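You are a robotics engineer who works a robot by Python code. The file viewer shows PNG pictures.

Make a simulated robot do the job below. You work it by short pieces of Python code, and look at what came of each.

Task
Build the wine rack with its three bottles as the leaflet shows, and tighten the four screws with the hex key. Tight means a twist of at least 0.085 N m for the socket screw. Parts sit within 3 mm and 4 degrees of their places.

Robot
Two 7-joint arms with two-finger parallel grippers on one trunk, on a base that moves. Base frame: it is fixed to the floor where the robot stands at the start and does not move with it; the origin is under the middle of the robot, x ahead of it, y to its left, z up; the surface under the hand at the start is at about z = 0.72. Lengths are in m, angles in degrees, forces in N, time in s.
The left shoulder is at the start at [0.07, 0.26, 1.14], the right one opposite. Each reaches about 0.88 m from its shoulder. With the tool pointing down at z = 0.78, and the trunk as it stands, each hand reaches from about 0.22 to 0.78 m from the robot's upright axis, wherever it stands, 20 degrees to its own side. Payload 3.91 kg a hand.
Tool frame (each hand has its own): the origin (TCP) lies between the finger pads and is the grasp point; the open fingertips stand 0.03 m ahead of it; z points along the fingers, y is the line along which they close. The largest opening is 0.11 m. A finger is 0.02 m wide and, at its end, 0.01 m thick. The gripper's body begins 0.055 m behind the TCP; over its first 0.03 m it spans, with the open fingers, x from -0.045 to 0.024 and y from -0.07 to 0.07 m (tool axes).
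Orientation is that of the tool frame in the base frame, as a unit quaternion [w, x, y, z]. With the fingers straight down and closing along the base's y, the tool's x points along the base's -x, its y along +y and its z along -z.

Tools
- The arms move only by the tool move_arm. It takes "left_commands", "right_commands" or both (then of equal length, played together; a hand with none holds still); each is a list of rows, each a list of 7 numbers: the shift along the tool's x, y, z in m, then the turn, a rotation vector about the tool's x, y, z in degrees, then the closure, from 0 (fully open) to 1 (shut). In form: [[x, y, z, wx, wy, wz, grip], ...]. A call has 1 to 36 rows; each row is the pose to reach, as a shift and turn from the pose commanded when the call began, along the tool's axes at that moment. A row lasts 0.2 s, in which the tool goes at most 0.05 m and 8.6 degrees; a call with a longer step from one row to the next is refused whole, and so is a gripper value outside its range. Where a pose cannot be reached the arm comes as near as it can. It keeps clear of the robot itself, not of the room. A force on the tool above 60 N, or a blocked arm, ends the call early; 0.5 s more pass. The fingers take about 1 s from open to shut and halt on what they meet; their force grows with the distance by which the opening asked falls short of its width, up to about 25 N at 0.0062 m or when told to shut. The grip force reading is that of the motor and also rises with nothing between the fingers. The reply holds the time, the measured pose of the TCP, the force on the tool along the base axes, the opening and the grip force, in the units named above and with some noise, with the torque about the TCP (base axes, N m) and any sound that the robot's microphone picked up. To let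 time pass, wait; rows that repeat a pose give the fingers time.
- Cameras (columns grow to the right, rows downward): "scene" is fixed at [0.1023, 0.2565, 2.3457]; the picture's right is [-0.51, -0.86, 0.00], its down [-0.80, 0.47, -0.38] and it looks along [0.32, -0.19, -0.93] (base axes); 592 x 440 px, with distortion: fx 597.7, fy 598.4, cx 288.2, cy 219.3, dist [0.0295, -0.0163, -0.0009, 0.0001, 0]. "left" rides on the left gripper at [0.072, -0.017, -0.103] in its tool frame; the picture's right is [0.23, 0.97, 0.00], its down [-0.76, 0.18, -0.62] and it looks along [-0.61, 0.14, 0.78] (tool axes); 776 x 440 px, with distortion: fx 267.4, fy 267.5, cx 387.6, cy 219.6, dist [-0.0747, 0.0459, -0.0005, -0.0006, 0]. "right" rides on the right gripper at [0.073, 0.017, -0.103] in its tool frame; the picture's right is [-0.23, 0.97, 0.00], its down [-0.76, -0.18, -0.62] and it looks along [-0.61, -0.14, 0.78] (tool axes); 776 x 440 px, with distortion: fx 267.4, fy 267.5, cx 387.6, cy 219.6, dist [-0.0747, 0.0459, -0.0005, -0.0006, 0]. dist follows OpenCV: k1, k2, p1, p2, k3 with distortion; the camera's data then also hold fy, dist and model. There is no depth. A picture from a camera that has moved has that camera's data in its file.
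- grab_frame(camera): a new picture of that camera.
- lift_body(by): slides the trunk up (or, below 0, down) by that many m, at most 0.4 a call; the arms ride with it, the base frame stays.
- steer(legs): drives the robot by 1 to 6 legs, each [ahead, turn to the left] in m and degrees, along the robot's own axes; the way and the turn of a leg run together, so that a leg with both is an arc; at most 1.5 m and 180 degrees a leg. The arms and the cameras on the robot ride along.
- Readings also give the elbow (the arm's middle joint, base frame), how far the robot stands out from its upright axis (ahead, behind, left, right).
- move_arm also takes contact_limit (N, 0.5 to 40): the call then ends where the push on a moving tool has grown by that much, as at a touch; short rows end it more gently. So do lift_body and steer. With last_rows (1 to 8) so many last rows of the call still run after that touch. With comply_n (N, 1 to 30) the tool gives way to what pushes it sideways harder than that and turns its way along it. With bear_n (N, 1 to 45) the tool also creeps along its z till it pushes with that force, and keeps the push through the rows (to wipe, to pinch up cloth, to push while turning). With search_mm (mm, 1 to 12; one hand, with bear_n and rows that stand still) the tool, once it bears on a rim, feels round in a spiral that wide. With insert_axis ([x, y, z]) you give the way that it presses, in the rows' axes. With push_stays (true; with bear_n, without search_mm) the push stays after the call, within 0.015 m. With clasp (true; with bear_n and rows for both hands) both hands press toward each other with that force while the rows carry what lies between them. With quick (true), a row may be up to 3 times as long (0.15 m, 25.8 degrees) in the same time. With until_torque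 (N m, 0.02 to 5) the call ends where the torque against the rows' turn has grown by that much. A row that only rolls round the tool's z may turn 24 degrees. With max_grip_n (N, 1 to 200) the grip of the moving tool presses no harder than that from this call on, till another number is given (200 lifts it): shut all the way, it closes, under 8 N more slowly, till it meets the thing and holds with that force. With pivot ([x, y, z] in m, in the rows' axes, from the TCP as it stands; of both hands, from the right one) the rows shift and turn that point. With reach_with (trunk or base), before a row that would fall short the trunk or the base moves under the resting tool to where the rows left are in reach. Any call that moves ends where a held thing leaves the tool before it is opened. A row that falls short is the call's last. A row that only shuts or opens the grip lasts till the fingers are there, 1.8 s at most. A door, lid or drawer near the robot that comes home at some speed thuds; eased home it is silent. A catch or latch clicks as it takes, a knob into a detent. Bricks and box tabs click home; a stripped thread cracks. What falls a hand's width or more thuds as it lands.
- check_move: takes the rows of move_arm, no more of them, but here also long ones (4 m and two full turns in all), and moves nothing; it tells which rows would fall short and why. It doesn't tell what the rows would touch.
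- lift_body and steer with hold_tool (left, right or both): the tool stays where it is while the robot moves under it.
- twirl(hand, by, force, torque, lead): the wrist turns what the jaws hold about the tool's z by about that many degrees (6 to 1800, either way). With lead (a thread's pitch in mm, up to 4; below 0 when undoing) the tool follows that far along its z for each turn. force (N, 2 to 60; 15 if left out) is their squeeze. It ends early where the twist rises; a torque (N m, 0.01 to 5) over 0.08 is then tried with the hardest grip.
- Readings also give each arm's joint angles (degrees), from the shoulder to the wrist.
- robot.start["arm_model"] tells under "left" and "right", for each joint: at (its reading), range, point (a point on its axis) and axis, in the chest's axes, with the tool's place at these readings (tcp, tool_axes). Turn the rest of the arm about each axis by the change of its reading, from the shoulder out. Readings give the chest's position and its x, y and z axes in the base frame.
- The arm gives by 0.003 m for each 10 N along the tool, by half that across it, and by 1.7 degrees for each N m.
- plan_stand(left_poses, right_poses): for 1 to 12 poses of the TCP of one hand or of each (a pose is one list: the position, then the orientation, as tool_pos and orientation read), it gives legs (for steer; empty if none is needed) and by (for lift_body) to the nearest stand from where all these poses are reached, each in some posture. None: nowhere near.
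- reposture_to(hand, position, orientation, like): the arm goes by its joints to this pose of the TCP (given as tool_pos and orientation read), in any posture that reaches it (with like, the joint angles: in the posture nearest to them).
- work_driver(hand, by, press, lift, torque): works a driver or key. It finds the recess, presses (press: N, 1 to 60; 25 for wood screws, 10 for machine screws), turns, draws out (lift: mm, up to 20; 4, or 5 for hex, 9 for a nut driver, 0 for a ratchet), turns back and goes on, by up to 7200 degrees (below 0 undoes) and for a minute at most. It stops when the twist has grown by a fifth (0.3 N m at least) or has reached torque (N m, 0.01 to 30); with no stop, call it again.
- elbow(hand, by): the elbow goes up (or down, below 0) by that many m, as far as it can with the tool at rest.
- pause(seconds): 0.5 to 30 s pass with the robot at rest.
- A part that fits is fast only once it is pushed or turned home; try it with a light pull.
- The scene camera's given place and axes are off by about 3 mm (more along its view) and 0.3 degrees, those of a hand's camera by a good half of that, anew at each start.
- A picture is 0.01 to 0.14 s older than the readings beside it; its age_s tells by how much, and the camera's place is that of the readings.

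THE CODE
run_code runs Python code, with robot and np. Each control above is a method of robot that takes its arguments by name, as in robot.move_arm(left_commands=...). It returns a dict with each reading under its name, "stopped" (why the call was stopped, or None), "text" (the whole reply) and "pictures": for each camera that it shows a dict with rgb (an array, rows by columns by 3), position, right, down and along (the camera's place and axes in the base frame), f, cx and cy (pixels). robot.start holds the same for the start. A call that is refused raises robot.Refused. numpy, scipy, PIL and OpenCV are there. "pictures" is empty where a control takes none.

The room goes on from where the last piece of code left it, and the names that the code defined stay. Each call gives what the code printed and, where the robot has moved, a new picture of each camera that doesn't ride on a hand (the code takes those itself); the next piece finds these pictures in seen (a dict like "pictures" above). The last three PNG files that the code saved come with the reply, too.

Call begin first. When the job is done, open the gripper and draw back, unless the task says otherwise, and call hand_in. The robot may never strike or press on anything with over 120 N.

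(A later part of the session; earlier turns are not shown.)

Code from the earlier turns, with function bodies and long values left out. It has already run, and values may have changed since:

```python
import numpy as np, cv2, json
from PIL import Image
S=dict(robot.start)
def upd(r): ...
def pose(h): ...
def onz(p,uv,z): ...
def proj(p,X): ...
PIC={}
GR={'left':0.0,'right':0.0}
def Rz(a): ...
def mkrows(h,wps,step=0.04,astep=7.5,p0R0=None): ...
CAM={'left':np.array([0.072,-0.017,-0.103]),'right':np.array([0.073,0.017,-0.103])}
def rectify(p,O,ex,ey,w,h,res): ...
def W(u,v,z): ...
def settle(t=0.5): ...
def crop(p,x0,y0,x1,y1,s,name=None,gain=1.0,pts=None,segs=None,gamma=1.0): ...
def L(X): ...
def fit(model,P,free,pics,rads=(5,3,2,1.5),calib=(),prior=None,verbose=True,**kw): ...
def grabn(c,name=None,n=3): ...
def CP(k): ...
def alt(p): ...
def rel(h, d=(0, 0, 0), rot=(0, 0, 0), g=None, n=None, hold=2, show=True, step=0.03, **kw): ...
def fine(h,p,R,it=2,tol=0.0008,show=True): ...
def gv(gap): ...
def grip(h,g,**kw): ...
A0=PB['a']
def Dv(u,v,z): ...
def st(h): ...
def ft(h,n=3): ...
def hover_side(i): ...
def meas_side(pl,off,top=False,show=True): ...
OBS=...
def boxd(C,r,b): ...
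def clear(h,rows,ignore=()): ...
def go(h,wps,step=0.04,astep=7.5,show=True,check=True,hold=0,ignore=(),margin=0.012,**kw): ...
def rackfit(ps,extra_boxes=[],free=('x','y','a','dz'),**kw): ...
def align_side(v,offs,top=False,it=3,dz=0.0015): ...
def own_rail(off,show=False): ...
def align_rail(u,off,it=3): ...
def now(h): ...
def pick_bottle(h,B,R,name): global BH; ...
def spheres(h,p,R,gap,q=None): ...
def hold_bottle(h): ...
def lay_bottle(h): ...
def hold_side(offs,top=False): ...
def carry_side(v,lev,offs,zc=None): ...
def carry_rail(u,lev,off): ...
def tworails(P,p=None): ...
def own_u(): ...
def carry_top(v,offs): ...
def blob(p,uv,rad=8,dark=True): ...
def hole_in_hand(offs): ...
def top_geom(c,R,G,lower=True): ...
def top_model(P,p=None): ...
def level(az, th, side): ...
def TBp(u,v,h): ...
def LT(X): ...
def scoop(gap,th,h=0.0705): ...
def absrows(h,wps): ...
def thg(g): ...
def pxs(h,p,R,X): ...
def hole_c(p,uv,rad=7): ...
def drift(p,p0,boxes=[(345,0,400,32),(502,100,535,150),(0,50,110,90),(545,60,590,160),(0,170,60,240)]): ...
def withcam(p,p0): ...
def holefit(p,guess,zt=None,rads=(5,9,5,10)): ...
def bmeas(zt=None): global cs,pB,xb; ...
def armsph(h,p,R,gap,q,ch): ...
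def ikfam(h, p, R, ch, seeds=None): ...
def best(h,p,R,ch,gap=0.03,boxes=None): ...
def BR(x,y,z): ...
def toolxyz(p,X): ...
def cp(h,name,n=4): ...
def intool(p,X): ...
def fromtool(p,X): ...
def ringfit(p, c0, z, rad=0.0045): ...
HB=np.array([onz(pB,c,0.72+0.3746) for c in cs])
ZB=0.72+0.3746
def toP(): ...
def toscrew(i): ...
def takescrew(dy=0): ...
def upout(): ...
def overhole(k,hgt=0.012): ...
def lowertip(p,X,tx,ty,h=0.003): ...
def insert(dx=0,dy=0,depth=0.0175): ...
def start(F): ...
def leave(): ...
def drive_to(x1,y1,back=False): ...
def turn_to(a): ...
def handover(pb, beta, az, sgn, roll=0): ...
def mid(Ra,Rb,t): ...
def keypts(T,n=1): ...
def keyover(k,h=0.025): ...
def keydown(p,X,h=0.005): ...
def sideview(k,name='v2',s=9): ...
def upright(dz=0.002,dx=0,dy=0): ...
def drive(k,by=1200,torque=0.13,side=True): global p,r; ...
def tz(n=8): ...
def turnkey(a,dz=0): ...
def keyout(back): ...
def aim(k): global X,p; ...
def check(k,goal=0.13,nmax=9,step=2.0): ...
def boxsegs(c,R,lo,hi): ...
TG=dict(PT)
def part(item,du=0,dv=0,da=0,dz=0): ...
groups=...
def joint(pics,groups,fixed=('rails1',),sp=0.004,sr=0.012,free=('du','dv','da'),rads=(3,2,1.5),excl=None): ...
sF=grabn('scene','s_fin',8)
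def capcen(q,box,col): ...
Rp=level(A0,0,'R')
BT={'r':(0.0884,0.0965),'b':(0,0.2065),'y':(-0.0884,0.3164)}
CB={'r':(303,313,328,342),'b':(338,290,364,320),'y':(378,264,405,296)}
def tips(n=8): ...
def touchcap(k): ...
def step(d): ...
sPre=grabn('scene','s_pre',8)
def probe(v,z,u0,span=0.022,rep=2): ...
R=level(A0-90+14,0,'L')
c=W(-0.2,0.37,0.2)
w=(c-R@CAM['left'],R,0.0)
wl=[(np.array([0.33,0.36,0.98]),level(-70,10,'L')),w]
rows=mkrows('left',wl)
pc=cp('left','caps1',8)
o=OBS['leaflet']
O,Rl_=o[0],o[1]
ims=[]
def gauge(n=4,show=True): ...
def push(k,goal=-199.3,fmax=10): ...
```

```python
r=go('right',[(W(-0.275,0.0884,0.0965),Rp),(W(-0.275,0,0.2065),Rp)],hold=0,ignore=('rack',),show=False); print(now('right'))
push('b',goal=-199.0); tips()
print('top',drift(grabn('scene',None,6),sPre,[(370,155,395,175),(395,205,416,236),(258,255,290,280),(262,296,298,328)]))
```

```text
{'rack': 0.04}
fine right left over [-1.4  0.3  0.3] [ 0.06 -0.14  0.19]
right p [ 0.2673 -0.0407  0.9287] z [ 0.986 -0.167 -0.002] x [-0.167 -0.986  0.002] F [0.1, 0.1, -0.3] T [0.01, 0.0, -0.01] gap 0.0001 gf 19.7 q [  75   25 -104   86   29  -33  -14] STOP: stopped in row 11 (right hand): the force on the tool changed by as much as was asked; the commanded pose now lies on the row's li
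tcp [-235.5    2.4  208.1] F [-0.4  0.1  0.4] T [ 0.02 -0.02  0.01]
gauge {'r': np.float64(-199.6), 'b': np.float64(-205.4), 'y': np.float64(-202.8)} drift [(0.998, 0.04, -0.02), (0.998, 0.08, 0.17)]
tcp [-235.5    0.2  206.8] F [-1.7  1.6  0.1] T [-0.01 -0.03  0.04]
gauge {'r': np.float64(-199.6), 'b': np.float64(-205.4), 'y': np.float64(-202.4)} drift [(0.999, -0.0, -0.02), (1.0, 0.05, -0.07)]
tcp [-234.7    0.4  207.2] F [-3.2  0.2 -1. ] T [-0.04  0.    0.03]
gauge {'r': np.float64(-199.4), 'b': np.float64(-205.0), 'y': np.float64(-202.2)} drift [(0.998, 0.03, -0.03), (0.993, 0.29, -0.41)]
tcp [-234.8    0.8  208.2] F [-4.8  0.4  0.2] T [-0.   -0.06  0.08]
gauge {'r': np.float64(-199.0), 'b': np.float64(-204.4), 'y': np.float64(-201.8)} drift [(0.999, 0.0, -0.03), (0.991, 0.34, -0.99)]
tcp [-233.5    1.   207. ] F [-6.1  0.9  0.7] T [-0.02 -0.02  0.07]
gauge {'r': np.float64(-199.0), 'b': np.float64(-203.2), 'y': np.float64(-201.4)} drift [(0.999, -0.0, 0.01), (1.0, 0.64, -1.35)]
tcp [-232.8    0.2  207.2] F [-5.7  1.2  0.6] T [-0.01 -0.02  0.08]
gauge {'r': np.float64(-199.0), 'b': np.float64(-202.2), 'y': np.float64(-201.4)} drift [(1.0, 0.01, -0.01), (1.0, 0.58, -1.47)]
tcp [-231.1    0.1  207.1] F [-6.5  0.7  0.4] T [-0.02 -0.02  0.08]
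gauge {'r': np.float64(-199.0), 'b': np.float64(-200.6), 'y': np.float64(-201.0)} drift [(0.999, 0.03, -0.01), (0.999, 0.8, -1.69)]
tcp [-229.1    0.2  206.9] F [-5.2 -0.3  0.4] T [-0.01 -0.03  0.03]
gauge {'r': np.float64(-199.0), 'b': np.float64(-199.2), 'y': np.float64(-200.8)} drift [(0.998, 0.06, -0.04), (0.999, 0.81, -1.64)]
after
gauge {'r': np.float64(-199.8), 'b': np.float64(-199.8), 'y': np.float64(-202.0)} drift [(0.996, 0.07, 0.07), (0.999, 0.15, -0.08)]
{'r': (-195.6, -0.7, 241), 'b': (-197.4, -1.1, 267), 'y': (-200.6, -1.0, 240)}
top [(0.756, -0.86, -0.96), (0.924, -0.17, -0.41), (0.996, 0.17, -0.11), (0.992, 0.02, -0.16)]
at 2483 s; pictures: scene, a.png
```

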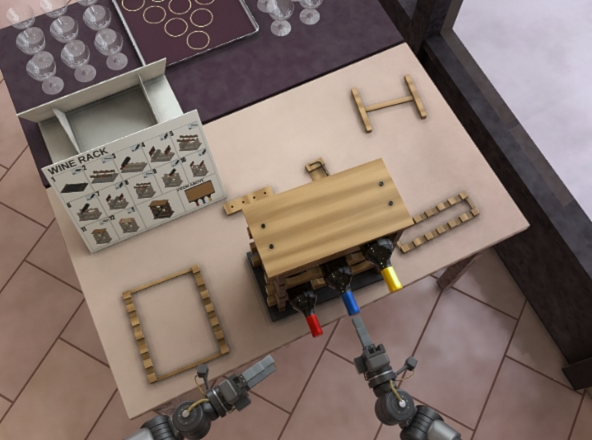

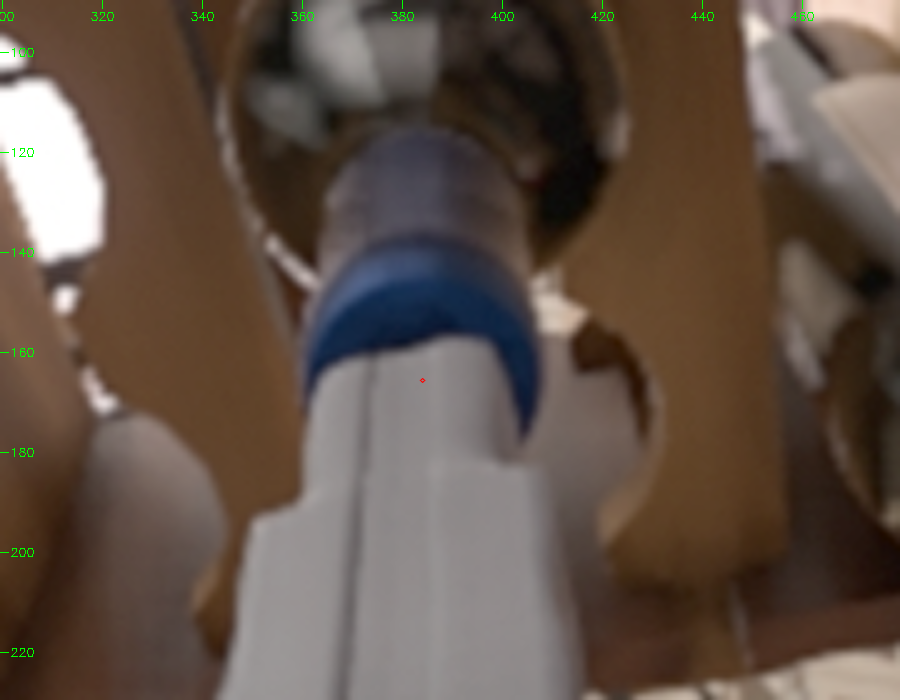

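```python
def topfit(q):
    P=fit(lambda P,p:top_geom(W(P['du'],P['dv'],0.375),Rz(A0+P['da']),TG,lower=False),dict(du=0.0063,dv=0.0005,da=-0.35),['du','dv','da'],[q],rads=(2,1.5),verbose=False)
    hs=np.array([L(onz(q,hole_c(q,u,4)[0],ZB+0.003))*1000 for u in proj(q,HB+Dv(0.005,0,0.003))])
    return np.round([P['du']*1000,P['dv']*1000,P['da']],2),np.round(hs.mean(0)[:2],2)
r=rel('right',Dv(-0.03,0,0),show=False)
sN=grabn('scene',None,10)
for nm,q in (('sF',sF),('sPre',sPre),('now',sN)): print(nm,topfit(q),capcen(q,CB['y'],'y'),capcen(q,CB['b'],'b'),capcen(q,CB['r'],'r'))
print('base corner',drift(sN,sPre,[(262,296,298,328),(240,245,262,270)]))
```

```text
sF (array([ 6.35,  0.6 , -0.36]), array([ 6.61, -0.23])) [389.13 280.26 241.09] [350.6  304.66 266.26] [314.51 327.13 241.42]
sPre (array([ 6.35,  0.58, -0.36]), array([ 6.58, -0.23])) [389.12 280.24 242.2 ] [350.58 304.66 266.29] [314.48 327.09 240.82]
now (array([ 7.22,  0.48, -0.08]), array([ 7.4 , -0.27])) [389.4  279.69 241.47] [350.01 302.27 266.08] [313.82 325.01 241.48]
base corner [(0.993, 0.06, -0.16), (0.998, 0.12, -0.06)]
at 2484 s; pictures: scene
```

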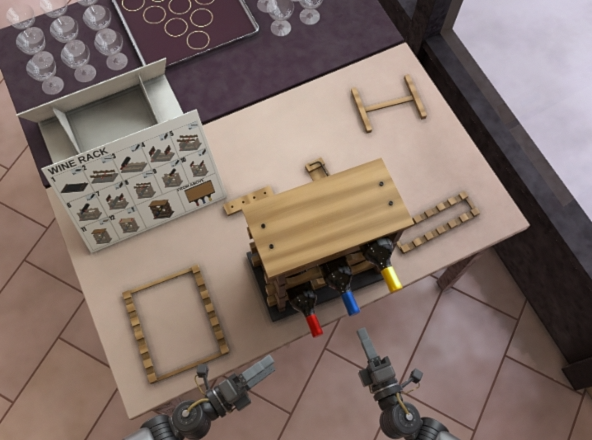

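```python
r=go('right',[(W(-0.275,-0.0884,0.3164),Rp)],hold=0,ignore=('rack',),show=False); print(now('right'))
push('y',goal=-198.0)
r=rel('right',Dv(-0.03,0,0),show=False); sN=grabn('scene',None,10); print(topfit(sN)); tips()
```

```text
{'rack': 0.037}
fine right left over [-1.  -0.9 -0.3] [ 0.3  -0.17 -0.05]
right p [ 0.2539 -0.1296  1.0358] z [ 0.987 -0.163 -0.003] x [-0.163 -0.987  0.006] F [0.3, 0.5, 0.2] T [0.0, -0.01, 0.0] gap 0.0001 gf 19.4 q [ 86  34 -99  85  13 -24  -3] STOP: stopped in row 14 (right hand): the force on the tool changed by as much as was asked; the commanded pose now lies on the row's li
tcp [-233.   -87.3  315.8] F [-0.5 -0.2  0.2] T [-0.01 -0.01  0.02]
gauge {'r': np.float64(-199.6), 'b': np.float64(-199.2), 'y': np.float64(-203.2)} drift [(0.998, 0.09, 0.01), (0.99, 0.36, -0.53)]
tcp [-232.7  -87.7  315.9] F [-2.   0.6  0.1] T [-0.03 -0.02  0.02]
gauge {'r': np.float64(-199.4), 'b': np.float64(-198.8), 'y': np.float64(-202.4)} drift [(0.999, 0.03, -0.02), (1.0, 0.57, -1.09)]
tcp [-232.3  -88.5  316.2] F [-2.3  0.8 -1.7] T [-0.01  0.04  0.04]
gauge {'r': np.float64(-199.6), 'b': np.float64(-199.0), 'y': np.float64(-202.4)} drift [(0.998, 0.07, 0.02), (0.999, 0.62, -1.0)]
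tcp [-231.8  -88.7  316.4] F [-4.8  0.5 -1. ] T [-0.02  0.04  0.08]
gauge {'r': np.float64(-199.2), 'b': np.float64(-198.4), 'y': np.float64(-202.4)} drift [(0.999, 0.03, -0.01), (1.0, 0.9, -1.83)]
tcp [-231.9  -89.   316.2] F [-4.8  0.3 -1.2] T [-0.02  0.02  0.07]
gauge {'r': np.float64(-199.0), 'b': np.float64(-198.4), 'y': np.float64(-201.6)} drift [(0.998, 0.09, -0.01), (0.999, 0.86, -2.01)]
tcp [-231.3  -88.2  316.8] F [-5.  -0.4 -1.1] T [0.   0.   0.06]
gauge {'r': np.float64(-199.0), 'b': np.float64(-198.4), 'y': np.float64(-200.2)} drift [(0.998, 0.1, -0.01), (0.999, 0.91, -2.15)]
tcp [-229.   -88.   316.7] F [-4.3 -0.6 -1.2] T [0.03 0.01 0.04]
gauge {'r': np.float64(-199.0), 'b': np.float64(-198.4), 'y': np.float64(-198.8)} drift [(0.997, 0.07, -0.03), (1.0, 1.0, -2.03)]
tcp [-228.1  -88.6  315.9] F [-4.7 -0.1 -1.1] T [-0.02  0.03  0.05]
gauge {'r': np.float64(-199.0), 'b': np.float64(-198.4), 'y': np.float64(-197.6)} drift [(0.998, 0.06, -0.04), (0.999, 1.03, -2.12)]
after
gauge {'r': np.float64(-199.8), 'b': np.float64(-199.4), 'y': np.float64(-196.6)} drift [(0.997, 0.03, 0.04), (0.994, 0.28, -0.58)]
(array([7.78, 0.38, 0.1 ]), array([ 8.12, -0.52]))
{'r': (-195.7, -0.7, 240), 'b': (-197.4, -1.4, 267), 'y': (-195.3, -1.1, 246)}
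at 2505 s; pictures: scene, a.png
```

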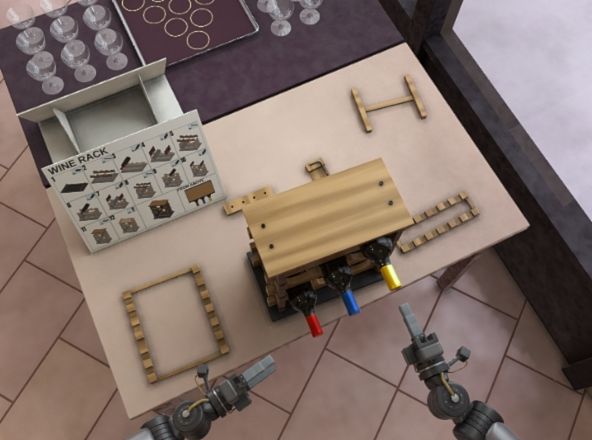

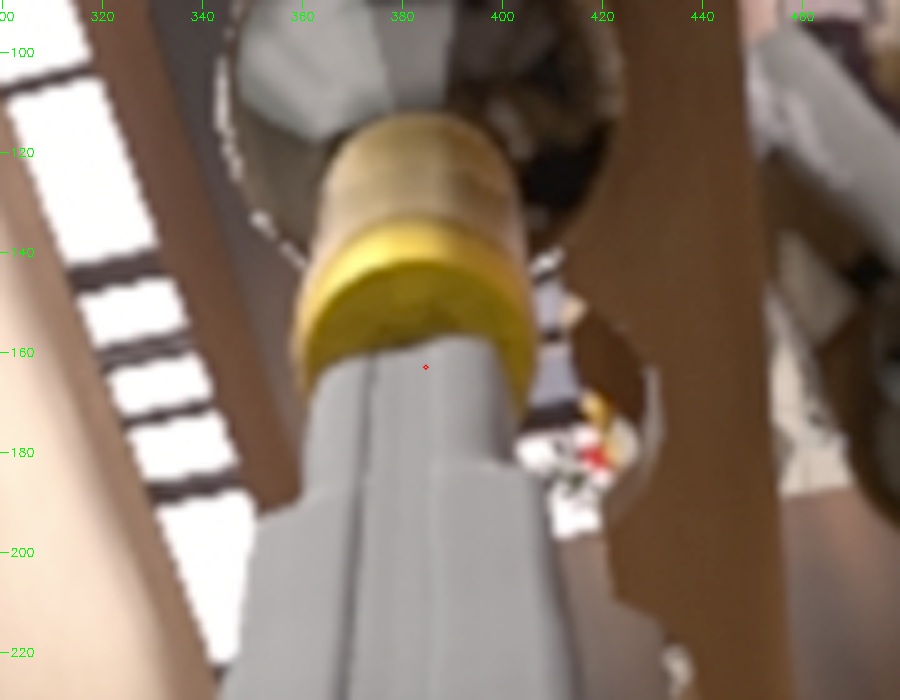

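```python
t,R=pose('left'); r=go('left',[(t+Dv(0,0.12,0.04),R)],hold=0,show=False)
def probeat(v,z,pre=None):
    r=go('right',[(W(-0.27,v,z),Rp)],hold=0,ignore=('rack',),show=False)
    wl_=[(W(-0.137,v,z),Rp)]; cl={k:round(float(x),3) for k,x in clear('right',mkrows('right',wl_)).items() if x<0.06}; print((v,z),cl)
    r=go('right',wl_,hold=2,step=0.02,margin=0.004,show=False); us=probe(v,z,-0.133,span=0.02,rep=2)
    r=go('right',[(W(-0.27,v,z),Rp)],hold=0,step=0.03,ignore=('rack','top'),show=False); return us
_st=st; st=lambda h:None
try:
    ua=probeat(0.02,0.368); ub=probeat(0.1447,0.368); uc=probeat(0.1447,0.222); ud=probeat(0.1447,0.145)
finally: st=_st
print(topfit(grabn('scene',None,8)))
```

```text
(0.02, 0.368) {'rack': 0.015, 'top': 0.014}
fingertip u at touch [(np.float64(-88.0), np.float64(-0.9)), (np.float64(-87.9), np.float64(-0.6))]
(0.1447, 0.368) {'rack': 0.016, 'top': 0.014}
fingertip u at touch [(np.float64(-88.3), np.float64(-1.1)), (np.float64(-88.1), np.float64(-0.9))]
(0.1447, 0.222) {'rack': 0.016}
fingertip u at touch [(np.float64(-88.7), np.float64(-0.9)), (np.float64(-89.3), np.float64(-1.2))]
(0.1447, 0.145) {'rack': 0.004}
fingertip u at touch [(np.float64(-89.8), np.float64(-1.3)), (np.float64(-89.6), np.float64(-0.8))]
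(array([7.76, 0.49, 0.08]), array([ 8.04, -0.31]))
at 2579 s; pictures: scene
```

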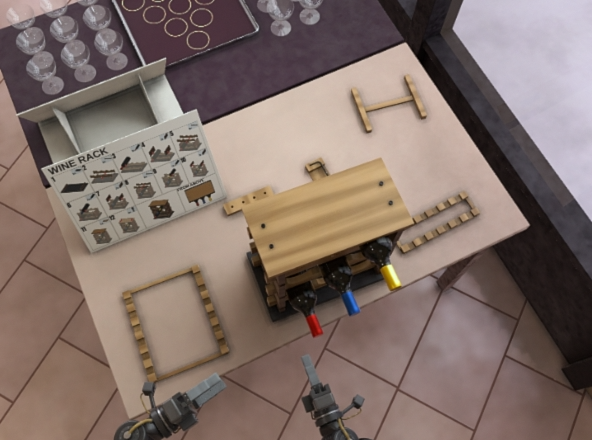

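```python
r=go('right',[(W(-0.27,0.02,0.368),Rp,gv(0.036))],hold=0,ignore=('rack',),show=False)
r=go('right',[(W(-0.135,0.02,0.368),Rp)],hold=2,step=0.02,ignore=('rack','top'),show=False); fine('right',W(-0.135,0.02,0.3678),Rp,it=1)
r=rel('right',Dv(0.043,0,0),n=10,hold=1,contact_limit=2); assert r['stopped'] is None
p=cp('right','tg1',4); crop(p,280,60,480,260,4,'a.png',gamma=0.6,pts=proj(p,fromtool(p,[[x,0,0.002] for x in(-0.02,0.02,0.04)])))
print(topfit(grabn('scene',None,8)))
```

```text
fine right left over [-0.8  0.3 -1.2] [-0.19 -0.27  0.2 ]
right p [ 0.4109 -0.0483  1.0876] z [ 0.986 -0.167 -0.008] x [-0.167 -0.986 -0.003] F [0.8, -0.3, -0.4] T [0.01, -0.04, 0.03] gap 0.0359 gf 0.1 q [ 90   5 -98  50   4 -19   6] 
(array([7.78, 0.49, 0.07]), array([ 8.05, -0.31]))
at 2587 s; pictures: scene, a.png
```

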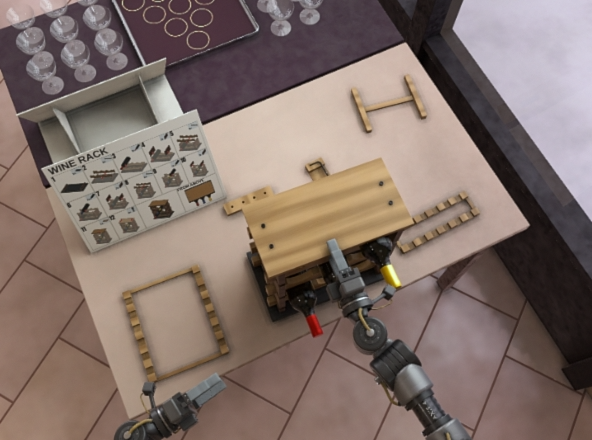

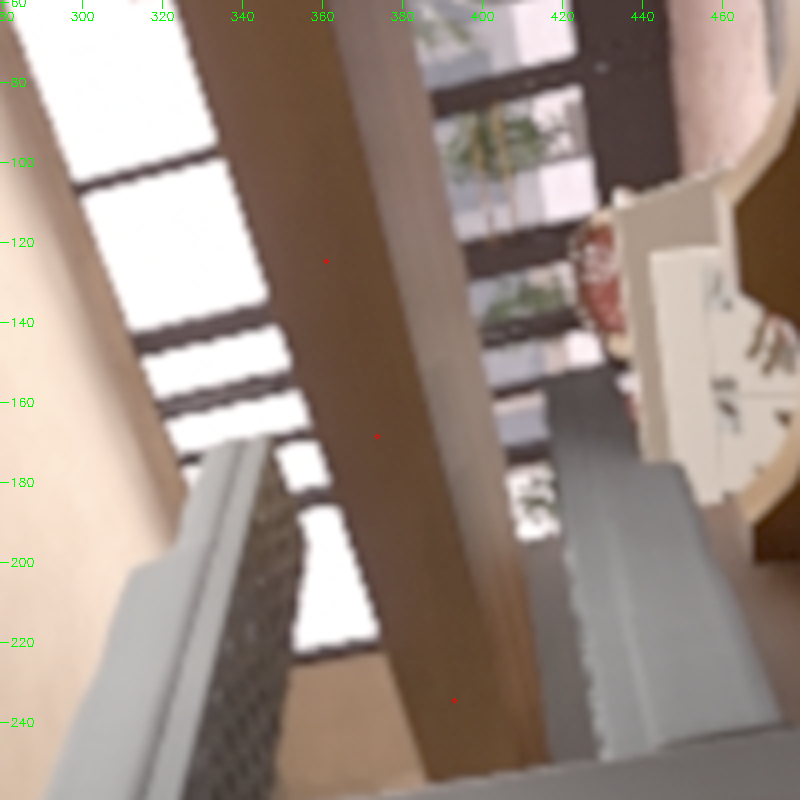

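```python
upd(robot.move_arm(right_commands=[[0,0,0,0,0,0,gv(g)] for g in (0.028,0.022,0.018,0.018)])); grip('right',1.0,max_grip_n=7); F,T=ft('right',2); print(topfit(grabn('scene',None,6)))
for i in range(7):
    rel('right',Dv(-0.0008,0.0002 if F[1]>-1.0 else 0,float(np.clip(F[2]*0.0002,-0.0005,0.0005))),n=1,hold=2,show=False); F,T=ft('right',2); tf=topfit(grabn('scene',None,6)); print('   ',tf)
    if tf[0][0]<5.0 or F[0]>5.5: break
```

```text
right p [ 0.411  -0.0466  1.0889] z [ 0.986 -0.167 -0.002] x [-0.167 -0.986 -0.002] F [-0.8, 0.2, 2.0] T [-0.06, -0.1, 0.0] gap 0.0141 gf 5.2 q [ 90   5 -98  50   4 -19   6] 
tcp [-92.6  20.5 369. ] F [-0.  -0.3  1.2] T [-0.02 -0.14  0.01]
(array([7.76, 0.59, 0.07]), array([ 7.98, -0.19]))
tcp [-92.7  20.3 368.9] F [0.6 0.5 2.6] T [-0.07 -0.15 -0.02]
    (array([7.62, 0.42, 0.09]), array([ 7.84, -0.45]))
tcp [-92.9  19.7 368.3] F [2.  0.4 1. ] T [-0.03 -0.13  0.02]
    (array([7.36, 0.33, 0.11]), array([ 7.58, -0.48]))
tcp [-93.   19.3 367.9] F [1.9 0.7 0.7] T [-0.02 -0.13  0.02]
    (array([7.21, 0.27, 0.12]), array([ 7.42, -0.56]))
tcp [-93.9  20.5 369. ] F [ 2.9 -0.5  1. ] T [-0.04 -0.15  0.  ]
    (array([6.76, 0.47, 0.15]), array([ 6.99, -0.24]))
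tcp [-94.3  20.8 369. ] F [ 3.2 -1.   1. ] T [-0.06 -0.12 -0.02]
    (array([6.34, 0.62, 0.15]), array([ 6.62, -0.11]))
tcp [-95.2  20.  368.8] F [ 3.7 -1.2 -0.2] T [-0.02 -0.1  -0.02]
    (array([5.86, 0.8 , 0.18]), array([ 6.18, -0.01]))
tcp [-96.3  21.  369. ] F [ 3.7 -1.   0.2] T [-0.05 -0.1  -0.03]
    (array([5.46, 0.94, 0.21]), array([5.78, 0.11]))
at 2603 s; pictures: scene
```

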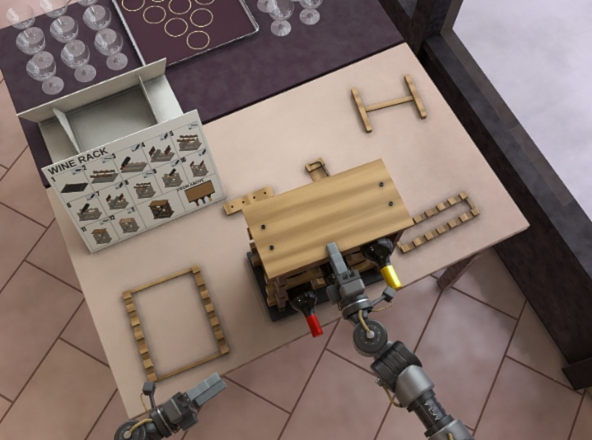

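```python
rel('right',Dv(-0.0006,0,0),n=1,hold=2,show=False); F,T=ft('right',2); print(topfit(grabn('scene',None,6)))
rel('right',Dv(0.0012,0,0),n=2,hold=2,show=False); F,T=ft('right',2); print(topfit(grabn('scene',None,6)))
upd(robot.move_arm(right_commands=[[0,0,0,0,0,0,gv(g)] for g in (0.017,0.022,0.028,0.036,0.036)])); GR['right']=gv(0.036); ft('right',1)
r=rel('right',Dv(-0.05,0,0),n=8,hold=0,contact_limit=2,show=False); assert r['stopped'] is None
r=rel('right',Dv(-0.13,0,0.0),show=False); settle()
print(topfit(grabn('scene',None,10))); tips()
```

```text
tcp [-96.4  20.4 368.9] F [ 3.5 -0.1  0.1] T [-0.01 -0.15 -0.  ]
(array([5.11, 0.87, 0.24]), array([ 5.41, -0.11]))
tcp [-96.5  20.6 369. ] F [ 1.6 -0.6  1.1] T [-0.01 -0.13 -0.02]
(array([5.14, 0.99, 0.24]), array([5.48, 0.1 ]))
tcp [-97.   21.  368.8] F [-0.4  0.2  0.1] T [0.   0.   0.02]
(array([5.15, 0.92, 0.24]), array([ 5.51, -0.06]))
{'r': (-196.0, -0.6, 239), 'b': (-198.6, -1.1, 265), 'y': (-197.6, -1.3, 247)}
at 2613 s; pictures: scene
```

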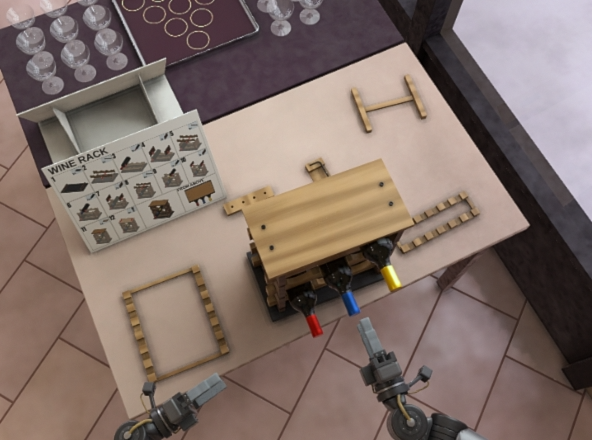

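```python
r=go('right',[(W(-0.275,0.0,0.2065),Rp,1.0)],hold=0,ignore=('rack',),show=False); grip('right',1.0,max_grip_n=20)
_st=st; st=lambda h:None
try:
    F,T=touchcap('b')
    for i in range(7):
        F,T=step(0.0008); o=tips(5)
        if o['b'][0]>-196.6 or F[0]<-9: break
    rel('right',Dv(-0.012,0,0),n=3,hold=1,show=False); tips(); print(topfit(grabn('scene',None,8)))
    for k in 'bry':
        r=go('right',[(W(-0.27,*L(pose('right')[0])[1:]),Rp),(W(-0.27,*BT[k]),Rp),(W(-0.243,*BT[k]),Rp)],hold=1,ignore=('rack',),show=False); print(k); probe(*BT[k],-0.24,span=0.016,rep=2)
finally: st=_st
r=rel('right',Dv(-0.06,0,0),show=False); tips(); print(topfit(grabn('scene',None,8)))
```

```text
right p [ 0.2256 -0.0376  0.9286] z [ 0.986 -0.165 -0.004] x [-0.165 -0.986  0.   ] F [0.4, -0.5, 0.4] T [0.0, 0.01, -0.01] gap 0.0 gf 14.8 q [  76   29 -112   94   37  -36  -17] 
fine right left over [-0.6 -0.8  0.4] [ 0.03 -0.07  0.1 ]
tcp [-230.5   -0.8  206.4] F [-0.3  0.1  0.3] T [-0.   -0.01 -0.02]
tcp [-230.5   -0.4  205.4] F [-1.9  0.5  0.1] T [-0.02  0.    0.02]
{'r': (-196.1, -0.7, 240), 'b': (-198.9, -1.2, 270), 'y': (-197.2, -1.4, 248)}
tcp [-230.3   -0.5  205.4] F [-1.8  0.7 -0.7] T [-0.01 -0.02  0.05]
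{'r': (-196.0, -0.7, 240), 'b': (-198.6, -1.4, 271), 'y': (-197.2, -1.4, 247)}
tcp [-230.5   -0.   205.2] F [-5.  -0.1 -0.4] T [-0.04  0.02  0.08]
{'r': (-195.9, -0.7, 240), 'b': (-198.2, -1.3, 271), 'y': (-196.9, -1.4, 247)}
tcp [-230.1   -0.   205.1] F [-3.9 -0.  -0.5] T [-0.02  0.01  0.04]
{'r': (-195.9, -0.7, 239), 'b': (-197.8, -1.2, 271), 'y': (-196.8, -1.4, 247)}
tcp [-228.2    0.   204.7] F [-4.9  0.4 -1.6] T [-0.02  0.03  0.05]
{'r': (-195.8, -0.7, 240), 'b': (-196.9, -1.3, 270), 'y': (-196.4, -1.3, 249)}
tcp [-227.8   -0.   204.5] F [-4.8  0.6 -0.2] T [-0.01  0.02  0.06]
{'r': (-195.8, -0.7, 240), 'b': (-196.3, -1.3, 271), 'y': (-196.2, -1.3, 248)}
{'r': (-195.8, -0.7, 240), 'b': (-196.1, -1.3, 267), 'y': (-196.4, -1.3, 247)}
(array([6.24, 0.76, 0.23]), array([6.51, 0.02]))
b
fingertip u at touch [(np.float64(-198.9), np.float64(-0.2)), (np.float64(-197.6), np.float64(-0.6))]
r
fingertip u at touch [(np.float64(-198.1), np.float64(-0.5)), (np.float64(-198.5), np.float64(-0.7))]
y
fingertip u at touch [(np.float64(-199.0), np.float64(-0.5)), (np.float64(-198.3), np.float64(-0.8))]
{'r': (-195.9, -0.7, 239), 'b': (-195.8, -1.2, 266), 'y': (-196.3, -1.2, 247)}
(array([6.33, 0.81, 0.24]), array([6.65, 0.02]))
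at 2677 s; pictures: scene, a.png
```

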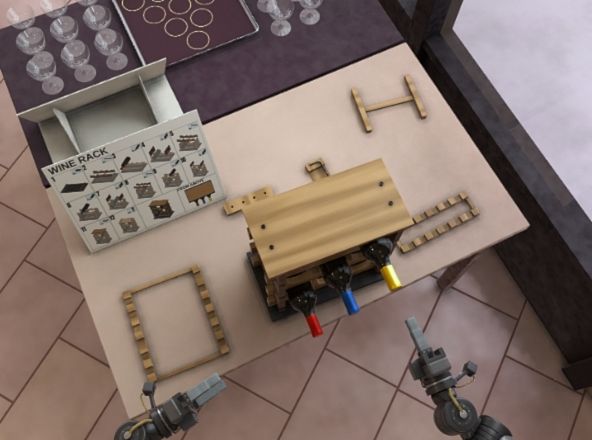

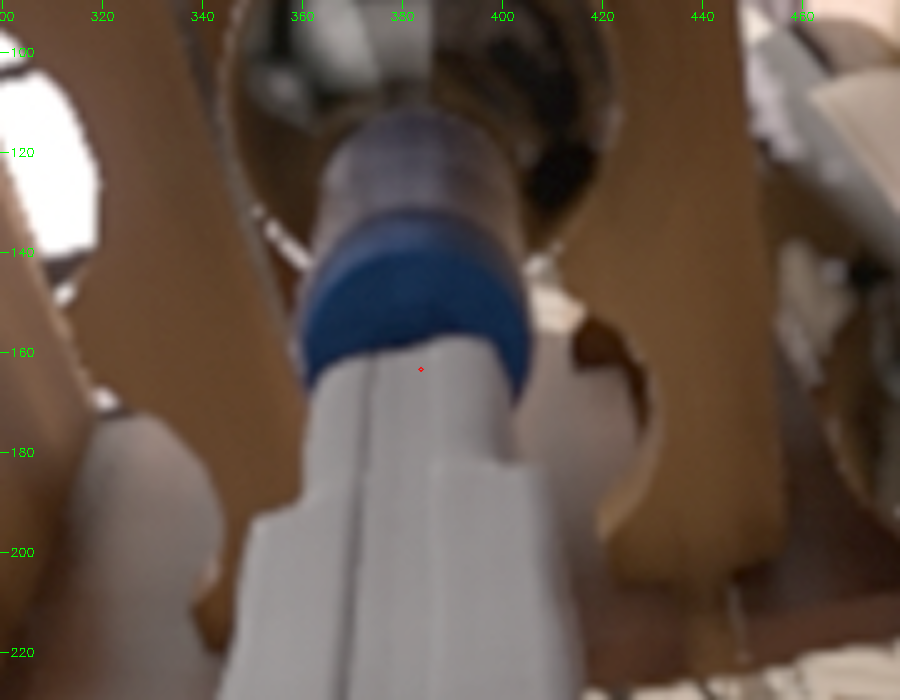

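```python
r=go('right',[(W(-0.36,-0.1,0.28),Rp,0.0)],hold=0,max_grip_n=200)
R=level(A0-90+48,0,'L'); c=W(-0.17,0.48,0.21); r=go('left',[(c-R@CAM['left'],R,0.0)],hold=2,margin=0.04)
q=cp('left','last',6); im=crop(q,190,0,600,260,3,gamma=0.7); Image.fromarray(np.ascontiguousarray(np.rot90(im,1))).save('a.png')
G,C=joint([alt(PIC['last'])],groups,fixed=('base',),free=('dz',))
t,R=pose('left'); r=go('left',[(t+[-0.03,0.04,0.06],R)],hold=0,show=False)
r=upd(robot.steer(legs=[[-0.08,0]])); settle(); print(r['stopped'],now('left'),now('right'),S['left_finger_gap'],S['right_finger_gap'],S['left_mean force'],S['right_mean force'])
sL=grabn('scene','s_last',8); tips(); print(topfit(sL)); crop(sL,200,130,440,360,4,'b.png',gamma=0.8)
```

```text
right p [ 0.1275 -0.1217  0.9993] z [ 0.986 -0.164 -0.003] x [-0.164 -0.986 -0.003] F [0.6, 0.3, -0.1] T [-0.02, 0.0, -0.05] gap 0.1097 gf 0.1 q [  82   51 -105  109   26  -30  -14] 
left p [0.4182 0.2969 0.9488] z [ 0.626 -0.78   0.002] x [ 0.78   0.626 -0.002] F [-0.2, 1.0, 0.2] T [0.01, 0.01, -0.03] gap 0.1098 gf 0.1 q [ 67  57 -98 108  35 -30 -23] 
n [1235] med [0.3]
  base [0 0 0] 0 [81]
  rails1 [ 0.   0.  -0.5] 0 [85]
  sides1 [ 0.   0.  -0.8] 0 [171]
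  rails2 [ 0.   0.  -0.7] 0 [216]
  sides2 [ 0.   0.  -1.8] 0 [153]
  rails3 [ 0.   0.  -2.1] 0 [218]
  tsides [ 0.   0.  -1.6] 0 [119]
  top [ 0.   0.  -2.9] 0 [192]
  cam [-4.  -3.3 -0.7] [-0.46  0.4  -0.04]
None {} {} 0.1098 0.1097 [-0.28, 0.09, 0.08] [-0.22, 0.15, -0.09]
{'r': (-195.9, -0.7, 239), 'b': (-195.9, -1.2, 265), 'y': (-196.2, -1.2, 248)}
(array([6.33, 0.81, 0.23]), array([6.64, 0.02]))
at 2683 s; pictures: scene, a.png, b.png
```

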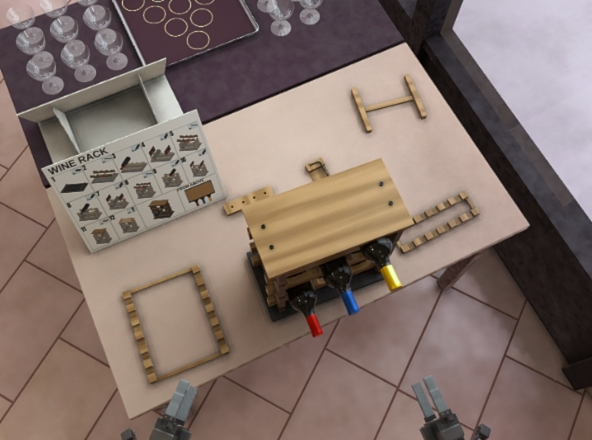

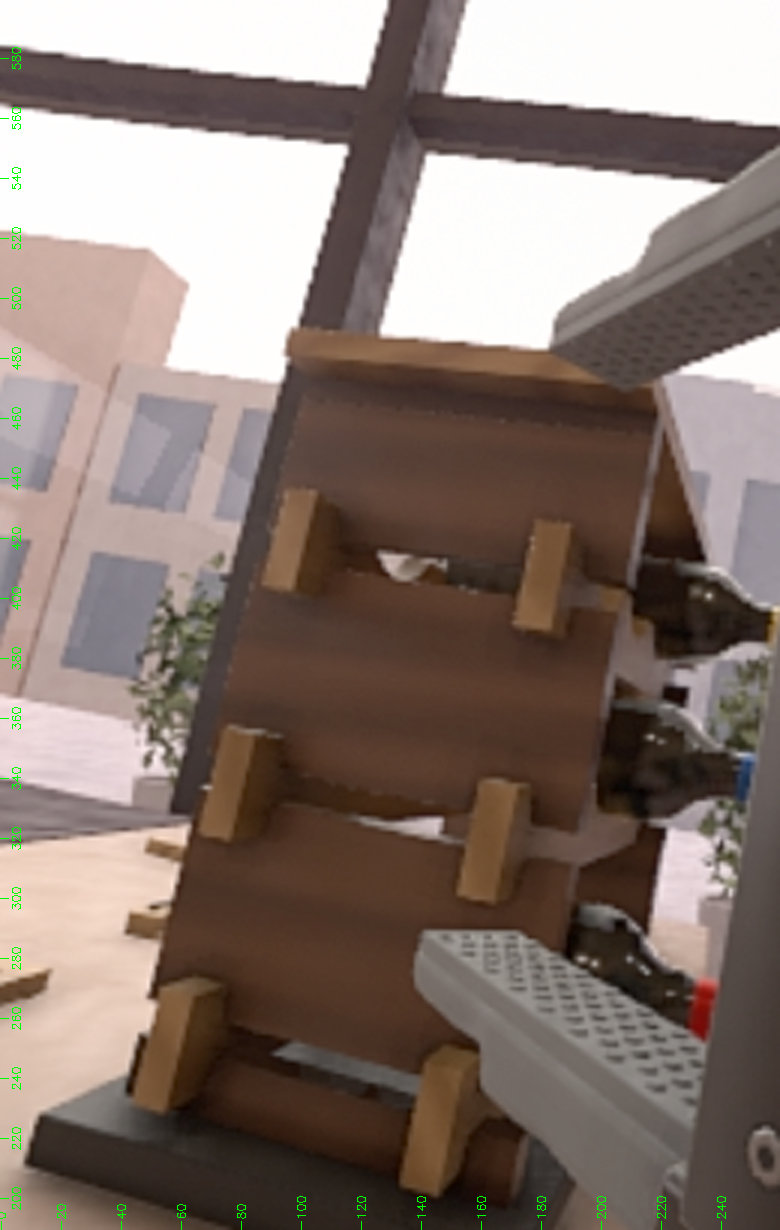

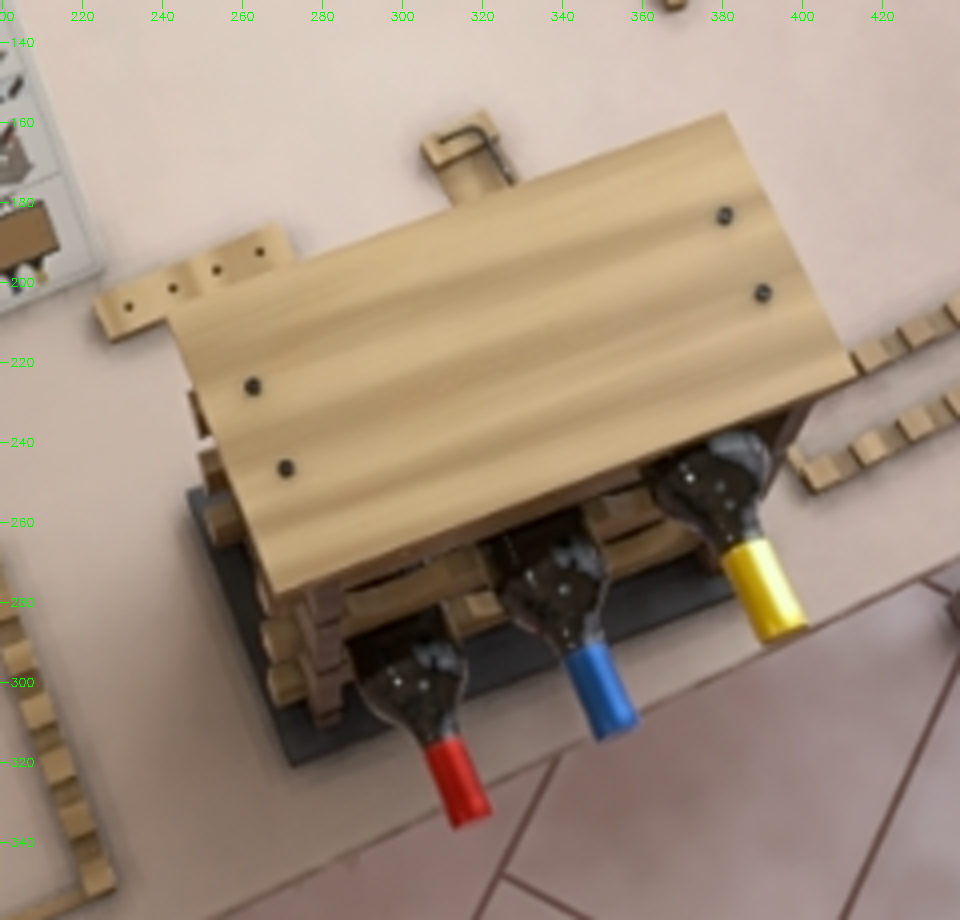

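Request:
hand_in()

```text
Handed in.
```

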